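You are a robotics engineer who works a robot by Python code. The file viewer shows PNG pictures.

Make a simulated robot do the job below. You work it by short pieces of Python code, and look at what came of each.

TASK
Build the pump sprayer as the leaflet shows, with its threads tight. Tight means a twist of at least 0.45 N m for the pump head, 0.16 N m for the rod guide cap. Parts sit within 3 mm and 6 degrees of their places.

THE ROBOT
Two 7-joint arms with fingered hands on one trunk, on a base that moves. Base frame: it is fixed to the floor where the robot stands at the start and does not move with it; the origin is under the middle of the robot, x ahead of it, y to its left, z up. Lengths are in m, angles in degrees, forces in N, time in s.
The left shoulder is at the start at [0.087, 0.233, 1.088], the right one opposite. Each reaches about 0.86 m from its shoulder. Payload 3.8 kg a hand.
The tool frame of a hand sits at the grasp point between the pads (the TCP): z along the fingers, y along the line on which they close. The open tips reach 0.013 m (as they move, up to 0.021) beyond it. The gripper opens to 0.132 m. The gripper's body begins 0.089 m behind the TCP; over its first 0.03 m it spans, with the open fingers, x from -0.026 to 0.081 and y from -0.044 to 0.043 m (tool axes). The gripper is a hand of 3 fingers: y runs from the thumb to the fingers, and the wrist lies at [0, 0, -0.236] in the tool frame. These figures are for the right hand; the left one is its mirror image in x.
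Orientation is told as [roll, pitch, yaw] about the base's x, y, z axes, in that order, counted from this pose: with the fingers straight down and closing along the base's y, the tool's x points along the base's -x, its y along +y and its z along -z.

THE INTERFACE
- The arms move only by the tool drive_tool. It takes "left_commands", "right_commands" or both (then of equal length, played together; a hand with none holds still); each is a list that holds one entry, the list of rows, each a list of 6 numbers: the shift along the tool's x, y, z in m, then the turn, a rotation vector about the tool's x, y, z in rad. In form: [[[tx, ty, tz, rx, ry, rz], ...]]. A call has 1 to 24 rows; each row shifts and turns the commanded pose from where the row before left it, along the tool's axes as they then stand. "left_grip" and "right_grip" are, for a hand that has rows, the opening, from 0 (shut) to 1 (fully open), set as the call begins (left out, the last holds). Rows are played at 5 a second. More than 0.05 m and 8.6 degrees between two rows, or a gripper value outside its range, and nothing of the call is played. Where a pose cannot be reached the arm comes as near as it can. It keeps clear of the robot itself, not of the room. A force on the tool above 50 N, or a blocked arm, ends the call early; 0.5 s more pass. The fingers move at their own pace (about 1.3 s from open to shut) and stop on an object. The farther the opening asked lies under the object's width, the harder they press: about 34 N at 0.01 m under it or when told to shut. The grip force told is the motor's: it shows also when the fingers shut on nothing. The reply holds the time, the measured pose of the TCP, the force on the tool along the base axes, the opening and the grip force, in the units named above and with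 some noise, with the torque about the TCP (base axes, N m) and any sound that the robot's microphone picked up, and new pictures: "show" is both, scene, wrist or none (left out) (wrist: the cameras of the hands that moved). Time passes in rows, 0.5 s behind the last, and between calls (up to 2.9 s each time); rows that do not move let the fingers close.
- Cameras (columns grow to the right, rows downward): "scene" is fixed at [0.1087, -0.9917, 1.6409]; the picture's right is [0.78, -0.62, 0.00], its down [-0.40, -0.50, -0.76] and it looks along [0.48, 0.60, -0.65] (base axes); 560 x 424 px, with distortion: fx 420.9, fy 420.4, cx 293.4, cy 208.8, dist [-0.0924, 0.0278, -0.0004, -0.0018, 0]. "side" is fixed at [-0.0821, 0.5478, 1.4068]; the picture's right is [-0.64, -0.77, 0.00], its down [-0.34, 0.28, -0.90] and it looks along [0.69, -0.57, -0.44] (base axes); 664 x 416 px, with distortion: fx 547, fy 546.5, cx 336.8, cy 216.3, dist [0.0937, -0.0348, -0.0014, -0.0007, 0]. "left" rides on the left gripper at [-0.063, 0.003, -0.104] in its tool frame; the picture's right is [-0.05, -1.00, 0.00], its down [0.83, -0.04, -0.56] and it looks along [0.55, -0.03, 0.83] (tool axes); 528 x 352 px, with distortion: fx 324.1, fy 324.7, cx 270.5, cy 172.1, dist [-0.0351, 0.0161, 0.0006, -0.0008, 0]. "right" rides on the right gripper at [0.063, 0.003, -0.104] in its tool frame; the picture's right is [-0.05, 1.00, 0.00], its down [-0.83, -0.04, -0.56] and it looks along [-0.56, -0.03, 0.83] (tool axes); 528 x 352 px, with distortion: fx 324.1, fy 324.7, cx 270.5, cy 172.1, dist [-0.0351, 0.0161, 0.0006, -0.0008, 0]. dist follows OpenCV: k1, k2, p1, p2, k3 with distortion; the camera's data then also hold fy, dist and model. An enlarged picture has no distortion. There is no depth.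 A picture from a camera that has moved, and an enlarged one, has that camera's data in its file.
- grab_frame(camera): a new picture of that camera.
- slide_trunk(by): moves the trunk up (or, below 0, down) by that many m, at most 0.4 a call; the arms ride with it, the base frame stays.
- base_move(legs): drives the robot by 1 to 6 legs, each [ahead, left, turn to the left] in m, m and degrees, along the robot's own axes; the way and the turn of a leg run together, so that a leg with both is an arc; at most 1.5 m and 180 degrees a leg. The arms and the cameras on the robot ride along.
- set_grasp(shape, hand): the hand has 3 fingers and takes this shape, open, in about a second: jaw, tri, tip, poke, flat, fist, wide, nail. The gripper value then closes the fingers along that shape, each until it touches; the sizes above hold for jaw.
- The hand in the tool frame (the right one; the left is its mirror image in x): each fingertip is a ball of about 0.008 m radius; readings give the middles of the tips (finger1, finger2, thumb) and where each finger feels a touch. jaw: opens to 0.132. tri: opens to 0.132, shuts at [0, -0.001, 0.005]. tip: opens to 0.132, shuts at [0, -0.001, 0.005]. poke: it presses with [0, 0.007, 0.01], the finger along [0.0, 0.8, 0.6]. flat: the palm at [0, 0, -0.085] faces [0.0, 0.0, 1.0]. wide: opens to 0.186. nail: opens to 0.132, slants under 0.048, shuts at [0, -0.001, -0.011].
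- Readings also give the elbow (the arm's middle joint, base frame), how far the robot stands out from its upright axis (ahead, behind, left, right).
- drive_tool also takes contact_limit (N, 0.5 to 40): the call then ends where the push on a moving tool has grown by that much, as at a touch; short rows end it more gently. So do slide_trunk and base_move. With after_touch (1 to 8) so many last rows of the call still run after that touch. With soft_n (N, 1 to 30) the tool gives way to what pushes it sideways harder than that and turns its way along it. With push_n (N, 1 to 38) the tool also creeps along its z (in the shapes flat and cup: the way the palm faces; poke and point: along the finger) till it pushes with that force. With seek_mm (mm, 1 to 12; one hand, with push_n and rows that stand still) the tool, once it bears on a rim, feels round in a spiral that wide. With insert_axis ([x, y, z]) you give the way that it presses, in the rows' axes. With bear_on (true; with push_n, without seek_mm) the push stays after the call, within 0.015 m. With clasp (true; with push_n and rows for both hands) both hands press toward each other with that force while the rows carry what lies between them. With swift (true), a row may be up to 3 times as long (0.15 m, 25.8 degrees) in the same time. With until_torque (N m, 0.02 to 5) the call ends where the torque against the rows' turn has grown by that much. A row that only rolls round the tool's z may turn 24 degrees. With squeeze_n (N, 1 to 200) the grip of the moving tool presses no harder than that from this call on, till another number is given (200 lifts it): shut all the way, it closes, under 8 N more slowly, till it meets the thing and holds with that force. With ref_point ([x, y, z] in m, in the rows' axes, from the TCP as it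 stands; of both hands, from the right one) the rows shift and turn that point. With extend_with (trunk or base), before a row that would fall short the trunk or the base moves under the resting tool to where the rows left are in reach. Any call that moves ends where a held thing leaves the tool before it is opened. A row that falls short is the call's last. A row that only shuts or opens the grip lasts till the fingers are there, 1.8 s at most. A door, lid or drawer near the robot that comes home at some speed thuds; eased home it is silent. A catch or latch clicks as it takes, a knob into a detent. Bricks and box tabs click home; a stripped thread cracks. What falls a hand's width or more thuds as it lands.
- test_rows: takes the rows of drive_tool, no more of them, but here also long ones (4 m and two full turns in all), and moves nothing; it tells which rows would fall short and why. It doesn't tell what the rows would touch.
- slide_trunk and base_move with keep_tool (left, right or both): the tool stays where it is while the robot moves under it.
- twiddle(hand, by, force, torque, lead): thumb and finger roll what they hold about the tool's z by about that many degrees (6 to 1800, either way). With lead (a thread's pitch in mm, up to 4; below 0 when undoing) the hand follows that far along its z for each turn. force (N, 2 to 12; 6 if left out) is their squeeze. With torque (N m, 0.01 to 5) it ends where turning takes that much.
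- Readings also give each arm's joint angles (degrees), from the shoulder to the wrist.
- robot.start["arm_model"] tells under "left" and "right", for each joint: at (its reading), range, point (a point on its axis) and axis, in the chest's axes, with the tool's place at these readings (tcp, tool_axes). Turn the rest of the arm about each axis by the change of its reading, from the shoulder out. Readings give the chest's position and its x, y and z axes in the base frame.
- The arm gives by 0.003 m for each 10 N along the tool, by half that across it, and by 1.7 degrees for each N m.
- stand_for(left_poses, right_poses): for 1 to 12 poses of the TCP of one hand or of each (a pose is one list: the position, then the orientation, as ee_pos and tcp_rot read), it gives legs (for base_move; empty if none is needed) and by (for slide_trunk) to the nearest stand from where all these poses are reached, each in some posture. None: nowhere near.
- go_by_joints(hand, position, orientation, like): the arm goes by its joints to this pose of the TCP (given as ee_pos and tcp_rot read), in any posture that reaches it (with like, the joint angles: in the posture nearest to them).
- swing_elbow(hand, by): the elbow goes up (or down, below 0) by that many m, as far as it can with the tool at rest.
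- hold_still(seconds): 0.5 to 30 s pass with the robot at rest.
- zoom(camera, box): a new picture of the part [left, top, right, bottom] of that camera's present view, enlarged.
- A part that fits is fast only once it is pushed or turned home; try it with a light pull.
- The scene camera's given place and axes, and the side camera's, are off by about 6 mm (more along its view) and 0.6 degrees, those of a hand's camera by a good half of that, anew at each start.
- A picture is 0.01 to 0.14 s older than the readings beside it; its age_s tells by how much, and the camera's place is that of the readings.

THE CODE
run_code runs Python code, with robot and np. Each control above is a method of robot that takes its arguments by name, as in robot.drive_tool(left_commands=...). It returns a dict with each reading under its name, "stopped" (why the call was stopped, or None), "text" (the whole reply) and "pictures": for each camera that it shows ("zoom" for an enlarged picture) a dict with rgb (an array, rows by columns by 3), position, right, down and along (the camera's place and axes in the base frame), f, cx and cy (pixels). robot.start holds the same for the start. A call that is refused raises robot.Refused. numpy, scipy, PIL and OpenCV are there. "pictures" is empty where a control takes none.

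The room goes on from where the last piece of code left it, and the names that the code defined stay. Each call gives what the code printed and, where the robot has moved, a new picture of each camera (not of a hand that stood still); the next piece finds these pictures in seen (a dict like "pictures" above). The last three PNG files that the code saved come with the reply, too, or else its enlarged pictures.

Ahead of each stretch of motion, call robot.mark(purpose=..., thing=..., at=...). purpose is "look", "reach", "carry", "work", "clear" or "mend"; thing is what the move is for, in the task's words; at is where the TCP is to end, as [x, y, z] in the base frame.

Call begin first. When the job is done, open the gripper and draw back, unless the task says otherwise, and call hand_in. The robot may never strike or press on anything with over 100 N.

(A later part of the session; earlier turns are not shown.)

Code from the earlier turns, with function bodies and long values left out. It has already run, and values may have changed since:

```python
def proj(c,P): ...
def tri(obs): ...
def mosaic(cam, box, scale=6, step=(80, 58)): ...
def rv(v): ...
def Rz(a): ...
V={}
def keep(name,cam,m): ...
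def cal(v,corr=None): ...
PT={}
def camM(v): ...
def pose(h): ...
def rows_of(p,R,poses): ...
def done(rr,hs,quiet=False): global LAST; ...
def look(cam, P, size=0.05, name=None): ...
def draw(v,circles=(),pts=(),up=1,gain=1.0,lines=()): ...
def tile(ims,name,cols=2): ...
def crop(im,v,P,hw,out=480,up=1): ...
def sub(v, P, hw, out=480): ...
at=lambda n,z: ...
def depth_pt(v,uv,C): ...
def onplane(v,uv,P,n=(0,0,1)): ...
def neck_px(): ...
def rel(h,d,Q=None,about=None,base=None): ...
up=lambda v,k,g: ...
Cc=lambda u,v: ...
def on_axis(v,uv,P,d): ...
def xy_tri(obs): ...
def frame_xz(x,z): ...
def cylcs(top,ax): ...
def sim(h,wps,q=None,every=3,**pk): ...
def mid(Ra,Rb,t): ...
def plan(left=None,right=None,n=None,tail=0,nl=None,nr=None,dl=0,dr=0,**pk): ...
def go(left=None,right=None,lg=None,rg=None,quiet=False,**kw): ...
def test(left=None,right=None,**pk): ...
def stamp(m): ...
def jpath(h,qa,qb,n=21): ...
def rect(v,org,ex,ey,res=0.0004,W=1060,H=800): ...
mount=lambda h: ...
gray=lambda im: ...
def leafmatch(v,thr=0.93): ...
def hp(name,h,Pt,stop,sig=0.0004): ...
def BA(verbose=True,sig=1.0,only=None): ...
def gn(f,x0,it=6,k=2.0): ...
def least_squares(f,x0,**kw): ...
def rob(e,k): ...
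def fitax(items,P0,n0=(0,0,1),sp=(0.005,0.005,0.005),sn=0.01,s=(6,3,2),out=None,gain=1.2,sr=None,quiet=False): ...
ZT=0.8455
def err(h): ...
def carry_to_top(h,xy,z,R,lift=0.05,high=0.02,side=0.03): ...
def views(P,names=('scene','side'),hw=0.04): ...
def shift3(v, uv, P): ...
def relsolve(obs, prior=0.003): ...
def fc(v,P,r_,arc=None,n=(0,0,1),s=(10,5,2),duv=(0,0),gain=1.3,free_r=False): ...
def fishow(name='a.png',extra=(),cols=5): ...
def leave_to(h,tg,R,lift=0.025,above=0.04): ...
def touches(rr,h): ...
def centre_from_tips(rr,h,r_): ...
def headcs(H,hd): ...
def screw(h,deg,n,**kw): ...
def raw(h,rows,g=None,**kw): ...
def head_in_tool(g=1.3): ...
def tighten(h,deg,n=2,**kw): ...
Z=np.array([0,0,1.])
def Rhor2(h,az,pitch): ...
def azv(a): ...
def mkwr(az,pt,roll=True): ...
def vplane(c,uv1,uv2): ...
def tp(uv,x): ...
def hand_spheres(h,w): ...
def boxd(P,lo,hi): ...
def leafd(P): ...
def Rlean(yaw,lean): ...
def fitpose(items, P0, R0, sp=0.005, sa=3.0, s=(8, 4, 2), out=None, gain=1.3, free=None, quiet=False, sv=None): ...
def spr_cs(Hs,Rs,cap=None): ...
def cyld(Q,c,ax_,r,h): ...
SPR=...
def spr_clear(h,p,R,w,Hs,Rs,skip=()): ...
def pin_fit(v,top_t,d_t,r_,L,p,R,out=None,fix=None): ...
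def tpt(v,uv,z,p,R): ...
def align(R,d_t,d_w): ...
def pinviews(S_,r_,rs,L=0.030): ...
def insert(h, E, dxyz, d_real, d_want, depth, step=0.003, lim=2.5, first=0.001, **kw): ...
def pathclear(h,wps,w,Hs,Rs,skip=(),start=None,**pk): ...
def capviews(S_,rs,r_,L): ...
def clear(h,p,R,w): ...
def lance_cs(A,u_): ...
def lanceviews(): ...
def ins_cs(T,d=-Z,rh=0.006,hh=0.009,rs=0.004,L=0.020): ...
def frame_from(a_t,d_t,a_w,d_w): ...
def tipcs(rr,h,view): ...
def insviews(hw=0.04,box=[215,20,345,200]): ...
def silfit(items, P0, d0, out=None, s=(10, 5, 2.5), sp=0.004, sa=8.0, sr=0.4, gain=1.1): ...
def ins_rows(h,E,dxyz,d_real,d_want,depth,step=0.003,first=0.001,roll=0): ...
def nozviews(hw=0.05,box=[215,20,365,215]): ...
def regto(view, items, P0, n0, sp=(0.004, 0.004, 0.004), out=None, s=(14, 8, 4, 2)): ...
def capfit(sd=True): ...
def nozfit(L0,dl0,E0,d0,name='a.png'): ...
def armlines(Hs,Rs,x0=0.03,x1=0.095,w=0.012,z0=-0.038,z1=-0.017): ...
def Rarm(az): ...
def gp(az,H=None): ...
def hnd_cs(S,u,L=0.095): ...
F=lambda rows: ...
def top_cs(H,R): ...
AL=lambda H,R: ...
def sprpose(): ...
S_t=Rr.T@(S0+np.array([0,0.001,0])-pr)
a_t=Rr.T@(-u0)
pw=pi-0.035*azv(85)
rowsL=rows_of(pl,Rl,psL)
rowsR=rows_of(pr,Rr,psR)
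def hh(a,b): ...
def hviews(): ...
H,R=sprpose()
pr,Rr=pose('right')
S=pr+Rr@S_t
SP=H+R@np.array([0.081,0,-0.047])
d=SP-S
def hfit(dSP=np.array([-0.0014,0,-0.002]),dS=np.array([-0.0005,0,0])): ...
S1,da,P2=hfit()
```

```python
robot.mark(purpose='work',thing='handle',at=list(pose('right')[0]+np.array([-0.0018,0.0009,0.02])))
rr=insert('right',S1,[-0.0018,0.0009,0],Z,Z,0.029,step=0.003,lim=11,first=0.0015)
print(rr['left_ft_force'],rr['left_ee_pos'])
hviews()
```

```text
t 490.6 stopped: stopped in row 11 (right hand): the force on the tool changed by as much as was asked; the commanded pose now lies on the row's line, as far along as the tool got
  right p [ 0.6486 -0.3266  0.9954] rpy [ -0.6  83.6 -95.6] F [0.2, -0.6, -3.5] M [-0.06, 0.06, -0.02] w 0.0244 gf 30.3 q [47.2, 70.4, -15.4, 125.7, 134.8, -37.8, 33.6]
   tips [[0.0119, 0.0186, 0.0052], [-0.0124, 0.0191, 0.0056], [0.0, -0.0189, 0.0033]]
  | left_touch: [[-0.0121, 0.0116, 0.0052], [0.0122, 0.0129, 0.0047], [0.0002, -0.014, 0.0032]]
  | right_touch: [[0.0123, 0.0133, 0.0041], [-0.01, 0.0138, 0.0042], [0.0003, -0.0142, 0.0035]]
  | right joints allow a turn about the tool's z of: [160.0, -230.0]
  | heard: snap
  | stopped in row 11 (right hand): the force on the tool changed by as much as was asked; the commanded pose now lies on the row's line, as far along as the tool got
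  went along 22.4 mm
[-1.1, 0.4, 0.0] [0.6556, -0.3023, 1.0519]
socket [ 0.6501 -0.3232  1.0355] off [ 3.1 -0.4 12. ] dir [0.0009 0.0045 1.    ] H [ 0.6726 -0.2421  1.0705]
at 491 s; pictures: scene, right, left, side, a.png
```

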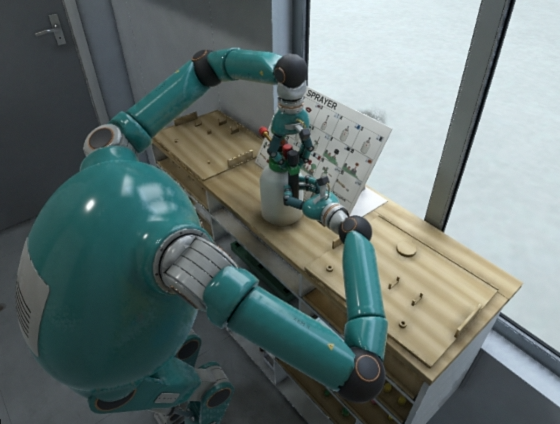

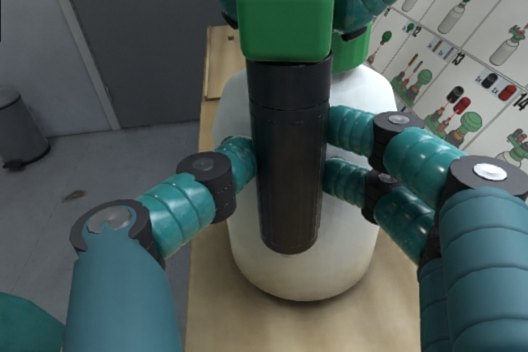

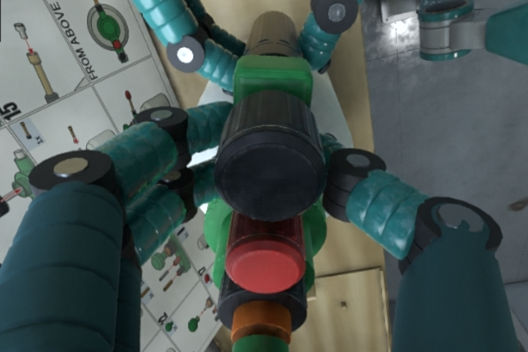

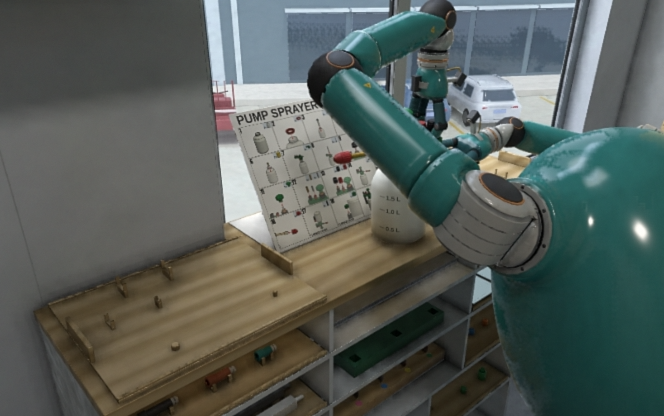

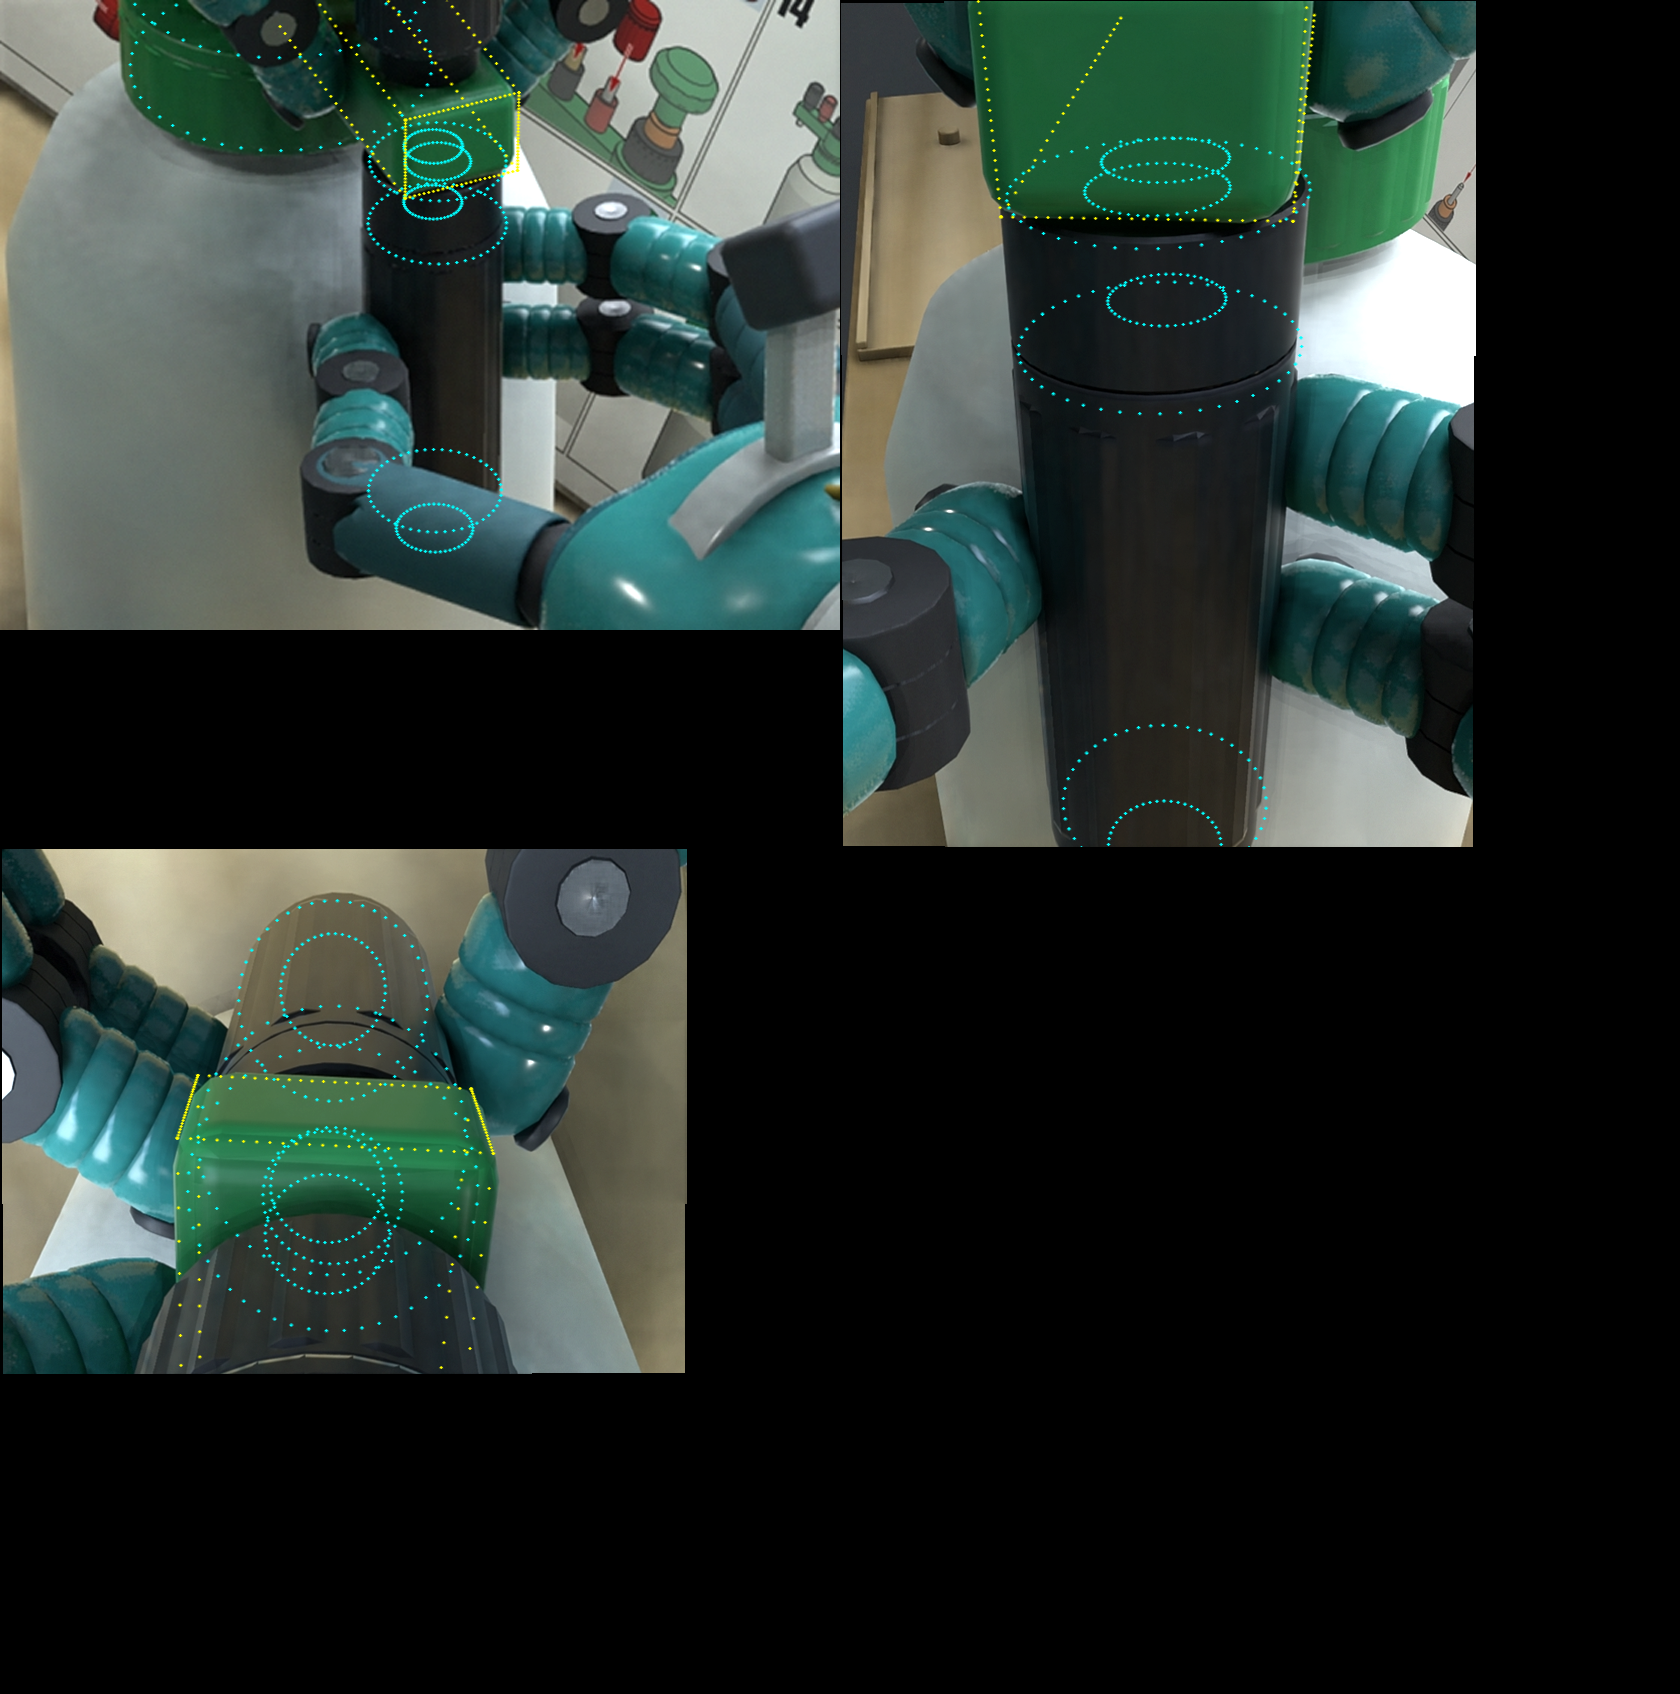

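```python
pl,Rl=pose('left');pr,Rr=pose('right');print(pl,pr)
robot.mark(purpose='work',thing='handle (light check pull)',at=list(pr+[0,0,-0.0055]))
rr=go(left=[(pl+[-0.0002,-0.0008,-0.003],Rl)],right=[(pr+[-0.0002,-0.0003,-0.0058],Rr)],n=3,tail=2)
hviews()
```

```text
[ 0.6562 -0.3021  1.0506] [ 0.6486 -0.3266  0.9954]
t 491.8 stopped: None
  left p [ 0.6555 -0.3031  1.0477] rpy [   0.1    0.1 -105.1] F [0.4, 1.7, -0.7] M [-0.01, -0.05, 0.03] w 0.0218 gf 29.8 q [137.4, 37.2, -69.9, 89.0, -67.0, 101.1, -109.4]
   tips [[-0.0118, 0.0165, 0.0045], [0.012, 0.0166, 0.0049], [0.0007, -0.0192, 0.003]]
  right p [ 0.6488 -0.3255  0.9905] rpy [  0.3  83.7 -94.8] F [-0.6, -1.5, -0.7] M [-0.03, -0.04, -0.01] w 0.024 gf 30.3 q [46.9, 69.8, -15.7, 125.5, 134.4, -37.7, 33.1]
   tips [[0.0119, 0.0186, 0.0052], [-0.0124, 0.0191, 0.0056], [0.0, -0.0189, 0.0033]]
  | left_mean force: [0.48, 1.26, -0.27]
  | left_touch: [[-0.0124, 0.0126, 0.0058], [0.0112, 0.012, 0.0053], [0.0006, -0.0146, 0.0036]]
  | right_mean force: [-0.59, -1.56, -0.9]
  | right_touch: [[0.0111, 0.0138, 0.0042], [-0.0119, 0.0139, 0.0045], [0.0004, -0.014, 0.0035]]
  | left joints allow a turn about the tool's z of: [60.0, -300.0]
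  | right joints allow a turn about the tool's z of: [160.0, -230.0]
socket [ 0.6503 -0.3222  1.0306] off [ 1.  -0.1 10. ] dir [-0.001   0.0025  1.    ] H [ 0.6717 -0.2431  1.0676]
at 492 s; pictures: scene, right, left, side, a.png
```

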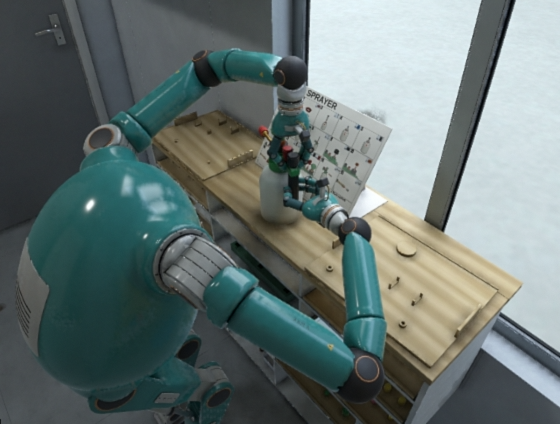

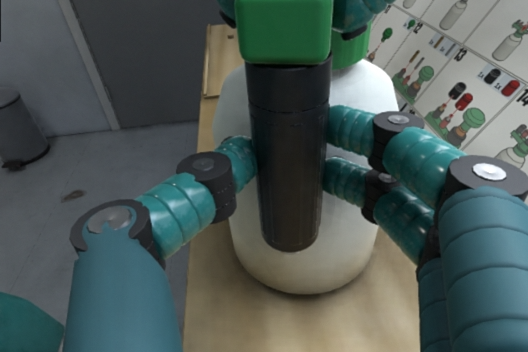

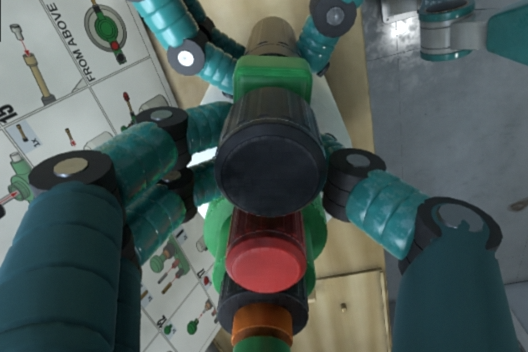

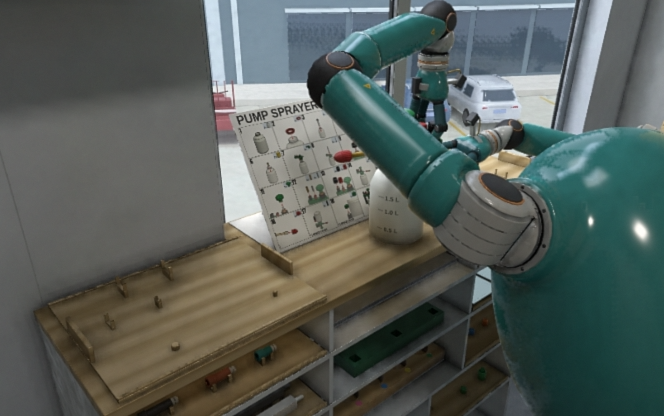

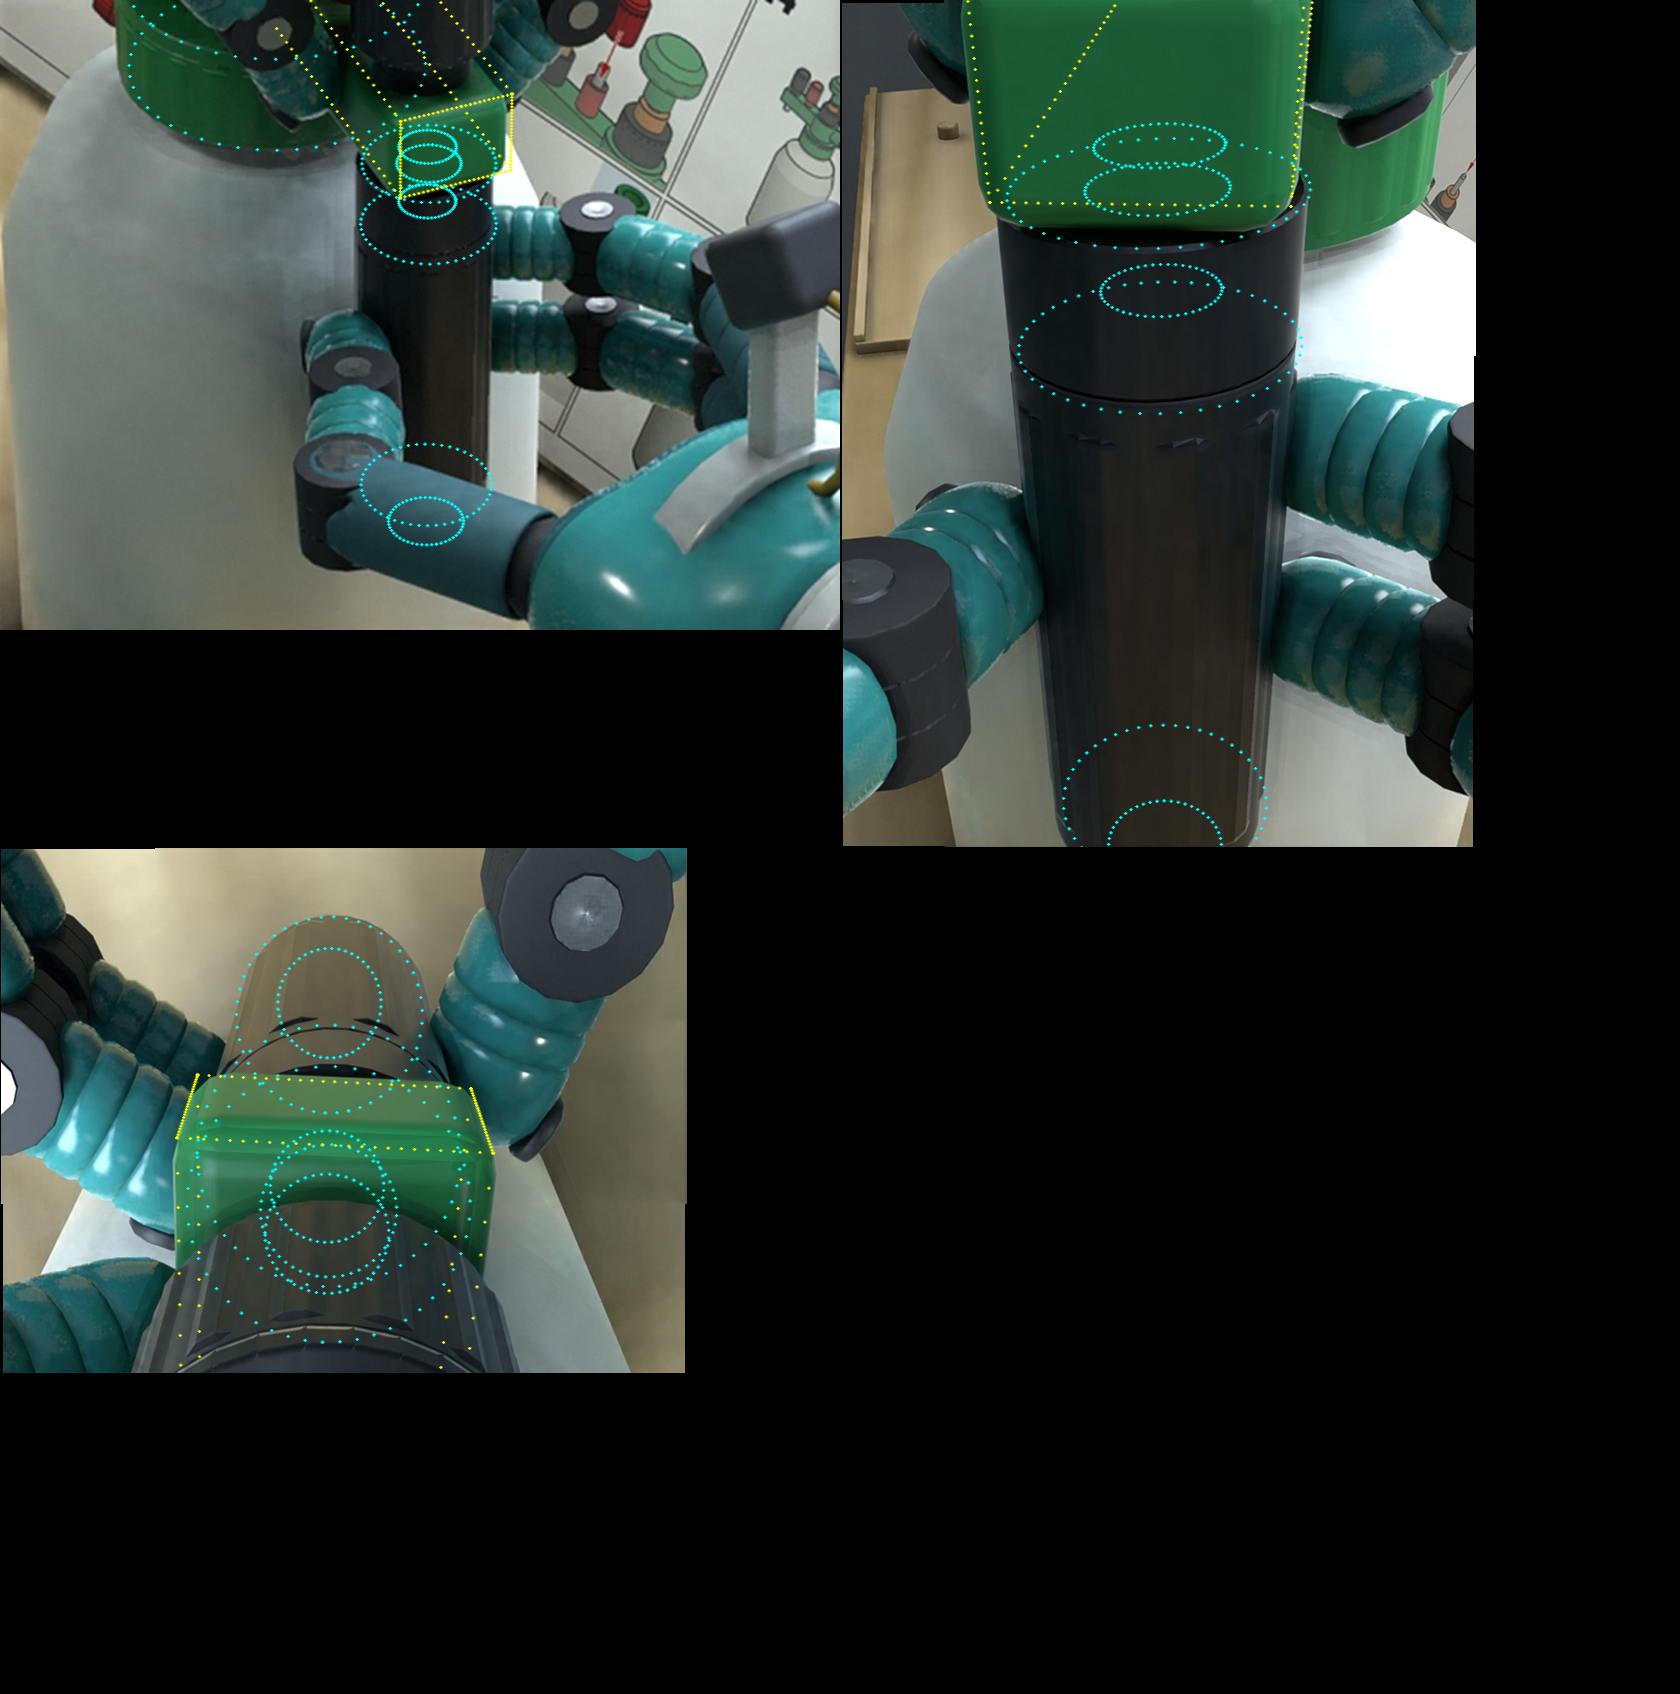

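```python
pr,Rr=pose('right')
rr=raw('right',rows_of(pr,Rr,[(pr+np.array([0,-0.0003,-0.001])*k,Rr) for k in (1,2)])+[[0]*6]*2)
keep('RB','right',mosaic('right',[225,0,355,120],5))
Pg=PT['greencap'].copy()
tile([draw('RB',gain=1.8)]+[draw(sub(v,Pg+[-0.02,-0.03,-0.008],0.09,640),[(Pg,0.0135,Z),(np.r_[Pg[:2],ZT],0.015,Z)],gain=1.2) for v in ('scT','R11','sdL')],'a.png',2)
```

```text
t 492.6 stopped: None
  right p [ 0.6488 -0.3275  0.991 ] rpy [  1.2  83.9 -93.8] F [0.0, 0.3, 3.8] M [-0.01, -0.02, 0.01] w 0.0239 gf 29.9 q [46.4, 69.7, -15.5, 125.6, 134.5, -37.7, 32.7]
   tips [[0.0119, 0.0186, 0.0052], [-0.0124, 0.0191, 0.0056], [0.0, -0.0189, 0.0033]]
  | left_mean force: [-0.3, -1.7, -1.37]
  | left_touch: [[-0.0123, 0.0131, 0.0054], [0.0106, 0.0125, 0.0054], [-0.0001, -0.0141, 0.0035]]
  | right_mean force: [0.0, 1.15, 3.88]
  | right_touch: [[0.0102, 0.0139, 0.004], [-0.0126, 0.0135, 0.0044], [0.0003, -0.0128, 0.0042]]
  | right joints allow a turn about the tool's z of: [160.0, -230.0]
at 493 s; pictures: scene, side, a.png
```

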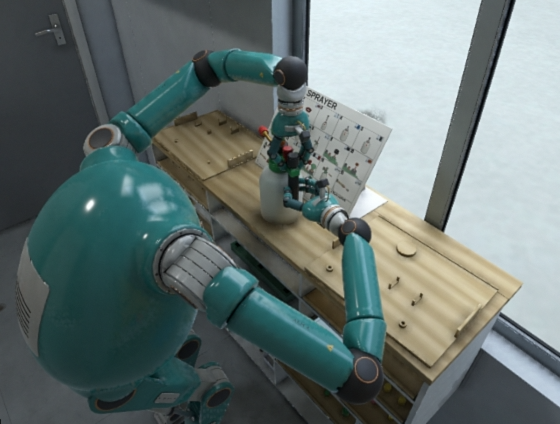

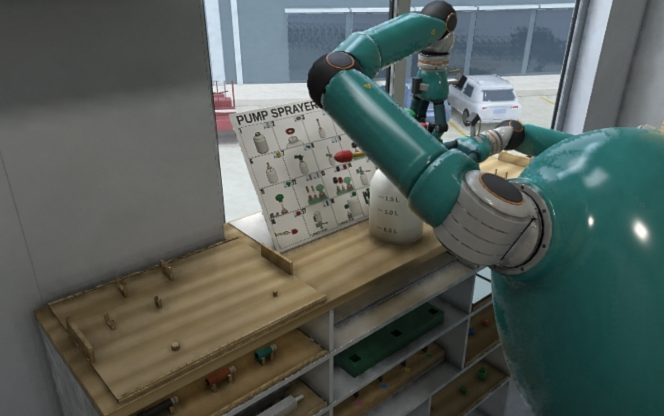

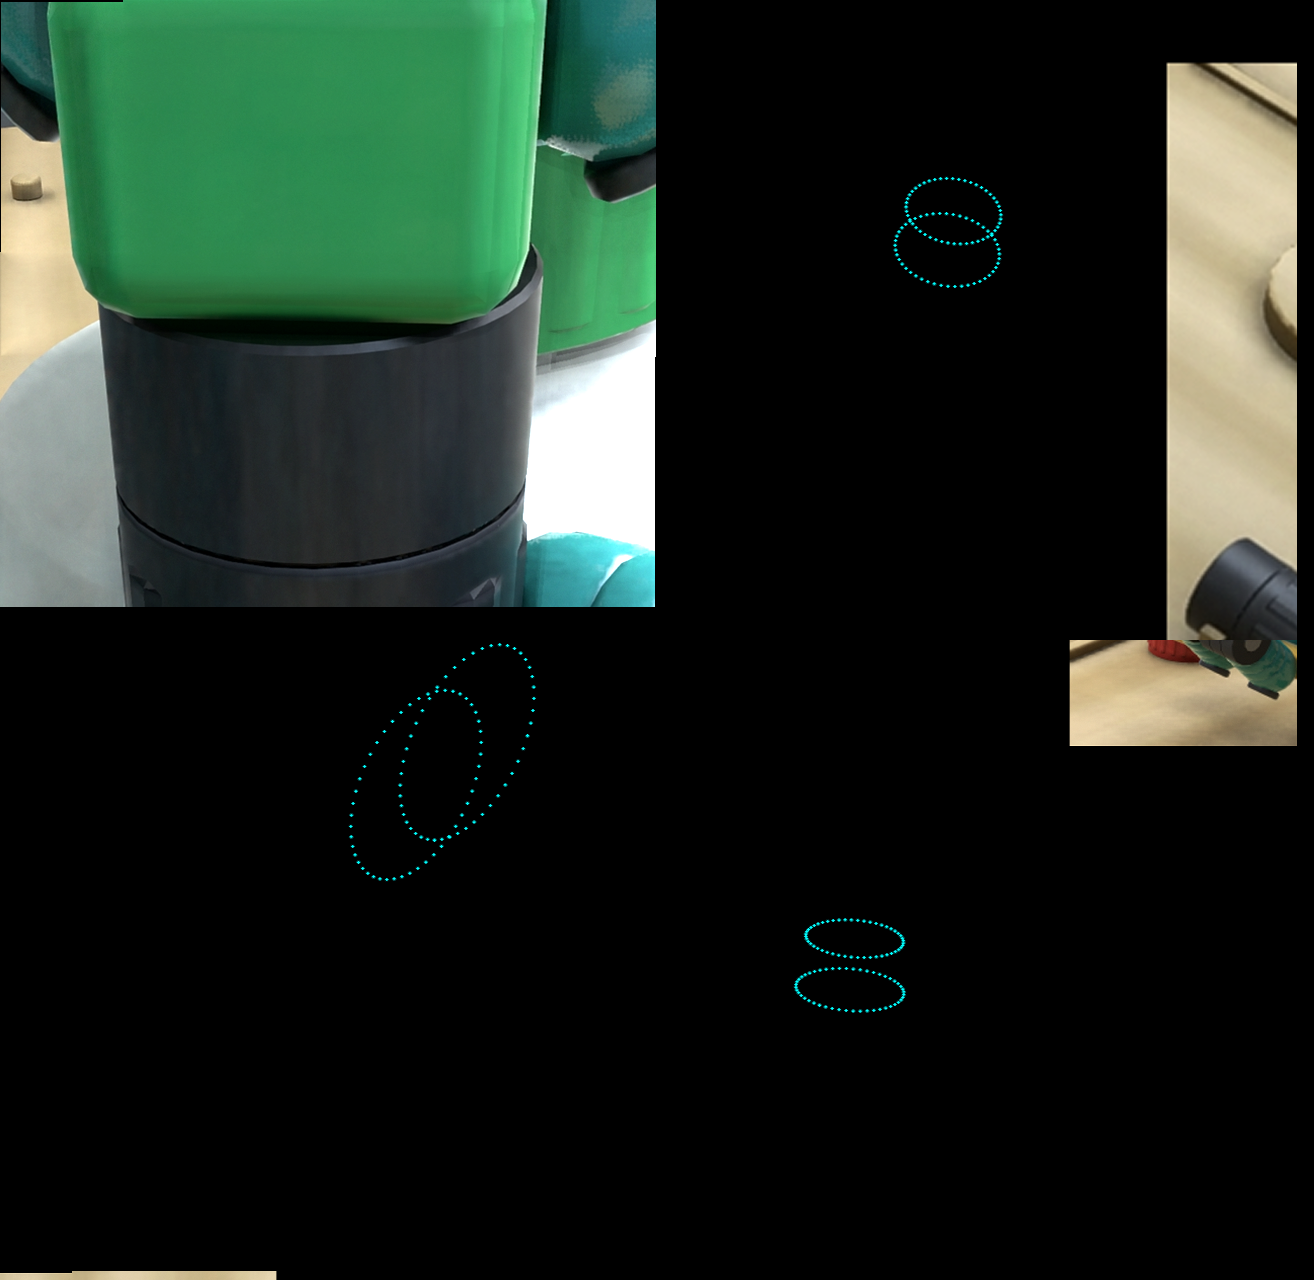

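```python
L=[]
for k,v in V.items():
    c=cal(v);d=(Pg-c['position'])@c['along']
    if d<0.03: continue
    uv=proj(c,Pg)[0];Hh,Ww=v['rgb'].shape[:2]
    if 10<uv[0]<Ww-10 and 10<uv[1]<Hh-10:
        px=v['rgb'][int(uv[1]),int(uv[0])].astype(int)
        if px[1]>px[0]+25: L.append((k,round(c['f']/d/1000,1),px))
print(L)
ks=[l[0] for l in sorted(L,key=lambda l:-l[1])][:6]
tile([draw(sub(k,Pg+[-0.025,-0.02,-0.008],0.085,640),[(Pg,0.0135,Z),(np.r_[Pg[:2],ZT],0.015,Z)],gain=1.2) for k in ks],'a.png',3);print(ks)
```

```text
[('mT', np.float64(2.3), array([101, 164, 130])), ('mT2', np.float64(2.3), array([ 60, 147,  91])), ('mR2', np.float64(2.8), array([ 61, 152,  96])), ('R0', np.float64(1.7), array([ 55, 142,  88])), ('R1', np.float64(2.2), array([ 78, 158, 112])), ('side1', np.float64(1.9), array([ 59, 146,  91])), ('sd4m', np.float64(2.3), array([ 60, 147,  92])), ('L7', np.float64(2.0), array([ 57, 156,  99])), ('R2', np.float64(2.1), array([ 78, 160, 113])), ('L8', np.float64(2.3), array([17, 51, 51])), ('R3', np.float64(2.7), array([ 76, 158, 112])), ('L9', np.float64(2.1), array([ 57, 157,  99])), ('L9b', np.float64(2.1), array([ 54, 148,  93])), ('R6', np.float64(3.9), array([ 41, 105, 109])), ('R7', np.float64(5.2), array([ 46, 111, 115])), ('L17', np.float64(2.7), array([ 57, 156, 100])), ('sdD', np.float64(1.7), array([ 68, 152, 101]))]
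['R7', 'R6', 'mR2', 'R3', 'L17', 'mT']
at 493 s; pictures: a.png
```

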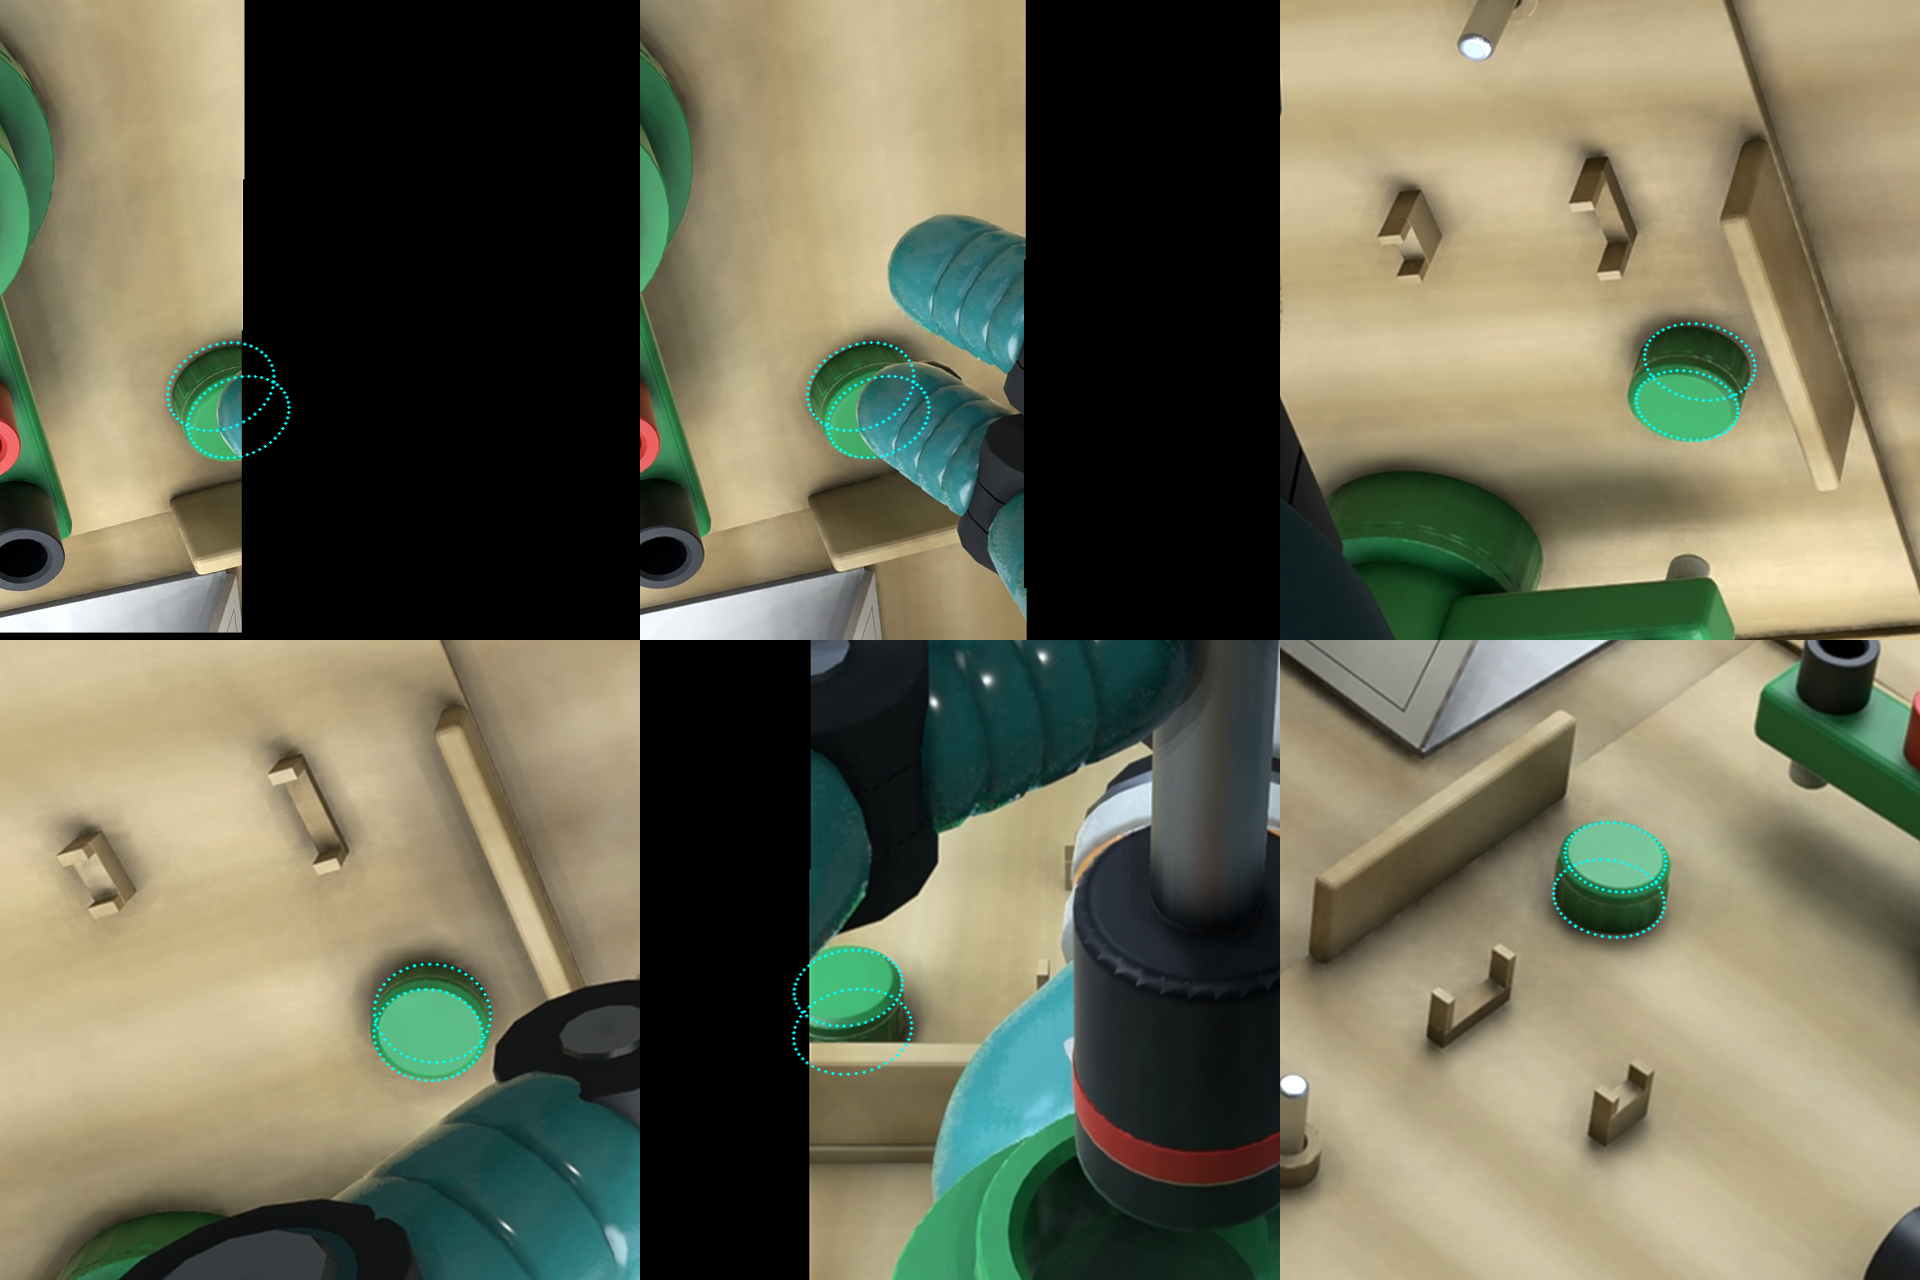

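```python
sv={k:cal(sub(k,Pg+[-0.025,-0.02,-0.008],0.085,640)) for k in ('mT','R3','mR2')}
OB={}
for n,obs in dict(A1=[('mT',(161,354)),('R3',(286,134)),('mR2',(302,205))],A2=[('mT',(223,311)),('R3',(328,226)),('mR2',(329,274))],B1=[('mT',(323,452)),('R3',(74,217))],B2=[('mT',(361,429)),('R3',(104,271))],T1=[('mT',(42,239)),('R3',(450,95)),('mR2',(455,222))],T2=[('mT',(285,76)),('mR2',(547,484))]).items():
    OB[n],e=tri([(sv[k],uv) for k,uv in obs]);print(n,OB[n],e)
look('scene',[0.72,-0.66,0.855],0.09,'scH');look('scene',[0.81,-0.57,0.855],0.06,'scK2')
for P in [(0.7146-0.0165,-0.628,0.8655)]: print(proj(cal('scH'),P))
tile([draw('scH',gain=1.1,up=1.4),draw('scK2',gain=1.1,up=1.4)],'a.png')
```

```text
A1 [ 0.6875 -0.4887  0.8635] [0.0005 0.0014 0.0011]
A2 [ 0.7114 -0.4876  0.8633] [0.0004 0.0011 0.0009]
B1 [ 0.6966 -0.5387  0.8626] [0.0003 0.0003]
B2 [ 0.7109 -0.5385  0.8615] [0.0002 0.0002]
T1 [ 0.6835 -0.4475  0.8761] [0.0003 0.0007 0.0007]
T2 [ 0.7794 -0.4417  0.8757] [0.0003 0.0003]
[[169.392  161.8687]]
at 493 s; pictures: a.png
```

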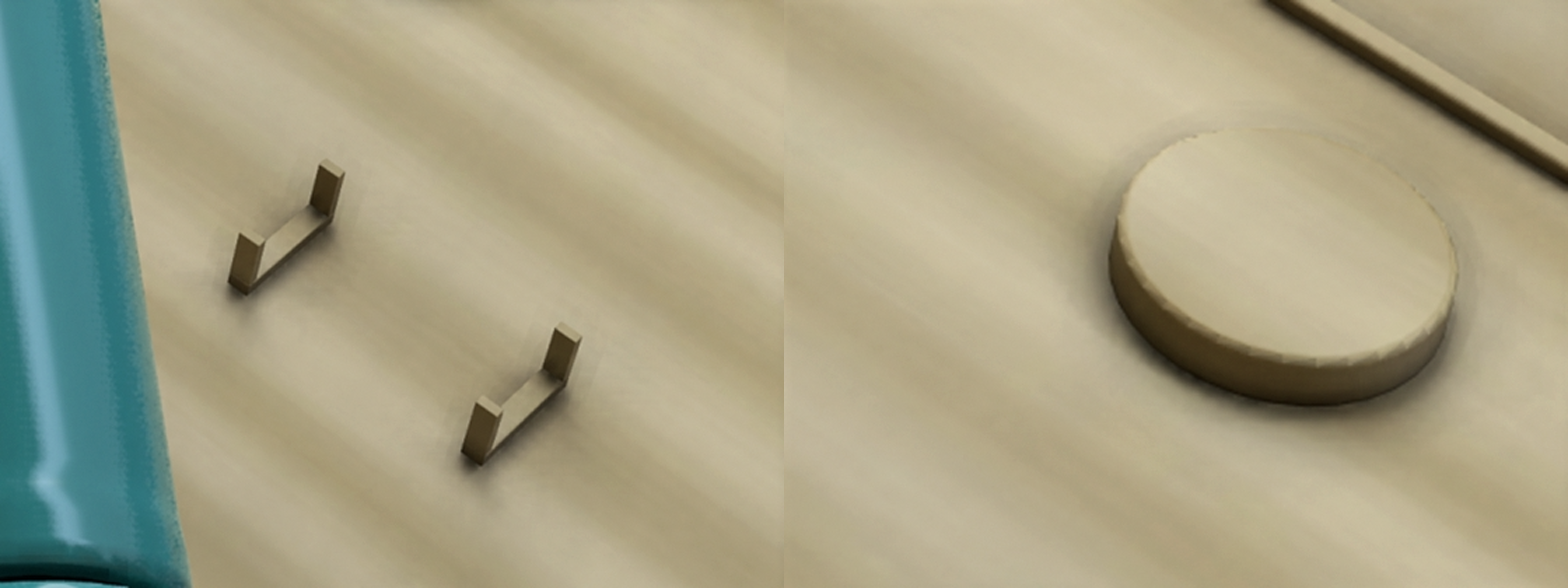

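```python
def hs2(h,wf1,wf2,wt):
    # as hand_spheres, with an opening for each finger (+x finger, -x finger, thumb) and with nails
    C=[];r=[]
    for i,w in enumerate((wf1,wf2,wt)):
        c,q=hand_spheres(h,max(w,0));c=c[15*i:15*i+15].copy();q=q[15*i:15*i+15].copy()
        s=1 if i<2 else -1
        if w<0: c[:5,1]+=s*w/2*np.linspace(1,0.5,5)
        q[0]=0.008
        C+=list(c)+[c[0]+np.array([dx,s*0.002,0.0078]) for dx in (-0.003,0.003)];r+=list(q)+[0.0032]*2
    c,q=hand_spheres(h,0.02);return np.array(C+list(c[45:])),np.array(r+list(q[45:]))
posts=[OB[k] for k in ('A1','A2','B1','B2')]+[np.array([x,y,0.8665]) for x,y in ((0.699,-0.629),(0.732,-0.626),(0.704,-0.695),(0.737,-0.692))]
def envd(p,R,Cr):
    C,r=Cr;P=p+C@R.T;o={}
    o['post']=min((boxd(P,[a[0]-0.0022,a[1]-0.0035,0.8],[a[0]+0.0022,a[1]+0.0035,a[2]])-r).min() for a in posts)
    Q=(P-OB['T1'])@Rz(3.5);o['board']=(boxd(Q,[-0.003,-0.004,-0.1],[0.099,0.004,0.0005])-r).min()
    o['tray']=(P[:,2]-r).min()-ZT
    o['disc']=(cyld(P,[0.82,-0.57,0.848],Z,0.025,0.006)-r).min()
    o['rings']=min((cyld(P,[x,y,0.85],Z,0.01,0.006)-r).min() for x,y in ((0.6445,-0.7208),(0.64,-0.60),(0.635,-0.485)))
    return o
al=np.radians(16.8);dp_t=np.array([-np.sin(al),np.cos(al),0]);e_t=np.array([np.cos(al),np.sin(al),0]);c_t=np.array([-0.006,0.0005,0.0045])
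ZP=0.8558
SPR['handle']=([0.081,0,-0.075],Z,0.014,0.0415);SPR['hsp']=([0.081,0,-0.122],Z,0.008,0.0055)
SPR['bottle']=([0,0,-0.1665],Z,0.0595,0.06)
def sprd(p,R,Cr,H,Rs_):
    C,r=Cr;Q=(p+C@R.T-H)@Rs_;return {k:(cyld(Q,*v)-r).min() for k,v in SPR.items() if k in ('bottle','handle','hsp','sh1')}
mm=lambda o:{k:round(v*1000,1) for k,v in o.items() if v<0.012}
def pickpose(phi,az):
    a=np.sin(np.radians(phi))*Z-np.cos(np.radians(phi))*e_t
    R=frame_from(a,dp_t,-Z,azv(az-90));return a,np.r_[Pg[:2],ZP]-R@c_t,R
for phi in (28,32,36,40):
    for az in (80,90,100,110):
        a,p,R=pickpose(phi,az);print('pick',phi,az,mm(envd(p,R,hs2('right',0.038,0.038,0.038))))
Hu,Ru=sprpose();hd2=Ru[:,0].copy();hd2[2]=0;hd2/=np.linalg.norm(hd2);Ru=np.stack([hd2,np.cross(Z,hd2),Z],1);print(Hu,np.degrees(np.arctan2(hd2[1],hd2[0])))
EDGE=np.r_[(Hu-0.054*hd2)[:2],0.841];tax=np.cross(hd2,Z)
def tilt(b): Q=rv(np.radians(b)*tax);return EDGE+Q@(Hu-EDGE),Q@Ru,Q
print(tilt(30)[1][:,2])
def placepose(phi,b,off,gap,H=None,Rs_=None):
    a=np.sin(np.radians(phi))*Z-np.cos(np.radians(phi))*e_t
    if H is None: H,Rs_,_=tilt(b)
    fw=Rs_@azv(180+off);R=frame_from(a,Z,Rs_[:,2],fw)
    return H+Rs_@np.array([0.081,0,-0.1165-0.0103-gap])-R@c_t,R,H,Rs_
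for phi,b in ((32,32),(36,34),(40,36)):
    for off in (0,15,30):
        for wf in (-0.008,0.016):
            p,R,H,Rs_=placepose(phi,b,off,0);p2,_,_,_=placepose(phi,b,off,0.018);Cr=hs2('right',wf,0.024,0.024)
            print('place',phi,b,off,wf,'z',R[:,2].round(2),mm(sprd(p,R,Cr,H,Rs_)),mm(envd(p2,R,Cr)))
```

```text
pick 28 80 {'post': np.float64(-2.8), 'tray': np.float64(-1.8)}
pick 28 90 {'post': np.float64(-0.5), 'board': np.float64(10.2), 'tray': np.float64(-1.8)}
pick 28 100 {'post': np.float64(-0.8), 'board': np.float64(6.6), 'tray': np.float64(-1.8)}
pick 28 110 {'post': np.float64(7.3), 'board': np.float64(3.7), 'tray': np.float64(-1.8)}
pick 32 80 {'post': np.float64(-2.9), 'tray': np.float64(-2.1)}
pick 32 90 {'post': np.float64(2.8), 'board': np.float64(8.8), 'tray': np.float64(-2.1)}
pick 32 100 {'post': np.float64(1.8), 'board': np.float64(5.2), 'tray': np.float64(-2.1)}
pick 32 110 {'post': np.float64(8.3), 'board': np.float64(2.3), 'tray': np.float64(-2.1)}
pick 36 80 {'post': np.float64(-2.9), 'tray': np.float64(-2.4)}
pick 36 90 {'post': np.float64(2.5), 'board': np.float64(7.5), 'tray': np.float64(-2.4)}
pick 36 100 {'post': np.float64(4.7), 'board': np.float64(3.9), 'tray': np.float64(-2.4)}
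pick 36 110 {'post': np.float64(9.5), 'board': np.float64(1.1), 'tray': np.float64(-2.4)}
pick 40 80 {'post': np.float64(-2.7), 'board': np.float64(11.3), 'tray': np.float64(-2.6)}
pick 40 90 {'post': np.float64(2.3), 'board': np.float64(6.3), 'tray': np.float64(-2.6)}
pick 40 100 {'post': np.float64(7.7), 'board': np.float64(2.7), 'tray': np.float64(-2.6)}
pick 40 110 {'post': np.float64(10.9), 'board': np.float64(-0.1), 'tray': np.float64(-2.6)}
[ 0.6715 -0.2434  1.0673] -105.21679400548564
[0.1312 0.4825 0.866 ]
place 32 32 0 -0.008 z [ 0.26  0.96 -0.  ] {'bottle': np.float64(-0.2), 'handle': np.float64(3.8), 'hsp': np.float64(4.4)} {}
place 32 32 0 0.016 z [ 0.26  0.96 -0.  ] {'bottle': np.float64(-1.1), 'handle': np.float64(3.8), 'hsp': np.float64(4.4)} {}
place 32 32 15 -0.008 z [0.04 1.   0.02] {'bottle': np.float64(0.3), 'handle': np.float64(3.8), 'hsp': np.float64(4.4)} {}
place 32 32 15 0.016 z [0.04 1.   0.02] {'bottle': np.float64(3.3), 'handle': np.float64(3.8), 'hsp': np.float64(4.4)} {}
place 32 32 30 -0.008 z [-0.17  0.98  0.06] {'bottle': np.float64(1.4), 'handle': np.float64(3.8), 'hsp': np.float64(4.4)} {}
place 32 32 30 0.016 z [-0.17  0.98  0.06] {'bottle': np.float64(1.4), 'handle': np.float64(3.8), 'hsp': np.float64(4.4)} {}
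place 36 34 0 -0.008 z [0.26 0.96 0.03] {'bottle': np.float64(-1.2), 'handle': np.float64(3.8), 'hsp': np.float64(4.4)} {}
place 36 34 0 0.016 z [0.26 0.96 0.03] {'bottle': np.float64(-2.3), 'handle': np.float64(3.8), 'hsp': np.float64(4.4)} {}
place 36 34 15 -0.008 z [0.05 1.   0.05] {'bottle': np.float64(-0.6), 'handle': np.float64(3.8), 'hsp': np.float64(4.4)} {}
place 36 34 15 0.016 z [0.05 1.   0.05] {'bottle': np.float64(2.3), 'handle': np.float64(3.8), 'hsp': np.float64(4.4)} {}
place 36 34 30 -0.008 z [-0.15  0.98  0.1 ] {'bottle': np.float64(1.6), 'handle': np.float64(3.8), 'hsp': np.float64(4.4)} {}
place 36 34 30 0.016 z [-0.15  0.98  0.1 ] {'bottle': np.float64(1.6), 'handle': np.float64(3.8), 'hsp': np.float64(4.4)} {}
place 40 36 0 -0.008 z [0.26 0.96 0.07] {'bottle': np.float64(-2.0), 'handle': np.float64(3.8), 'hsp': np.float64(4.4)} {}
place 40 36 0 0.016 z [0.26 0.96 0.07] {'bottle': np.float64(-3.3), 'handle': np.float64(3.8), 'hsp': np.float64(4.4)} {}
place 40 36 15 -0.008 z [0.06 0.99 0.09] {'bottle': np.float64(-1.4), 'handle': np.float64(3.8), 'hsp': np.float64(4.4)} {}
place 40 36 15 0.016 z [0.06 0.99 0.09] {'bottle': np.float64(1.4), 'handle': np.float64(3.8), 'hsp': np.float64(4.4)} {}
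place 40 36 30 -0.008 z [-0.13  0.98  0.13] {'bottle': np.float64(1.0), 'handle': np.float64(3.8), 'hsp': np.float64(4.4)} {}
place 40 36 30 0.016 z [-0.13  0.98  0.13] {'bottle': np.float64(1.8), 'handle': np.float64(3.8), 'hsp': np.float64(4.4)} {}
at 493 s; pictures: none, as the robot has not moved
```

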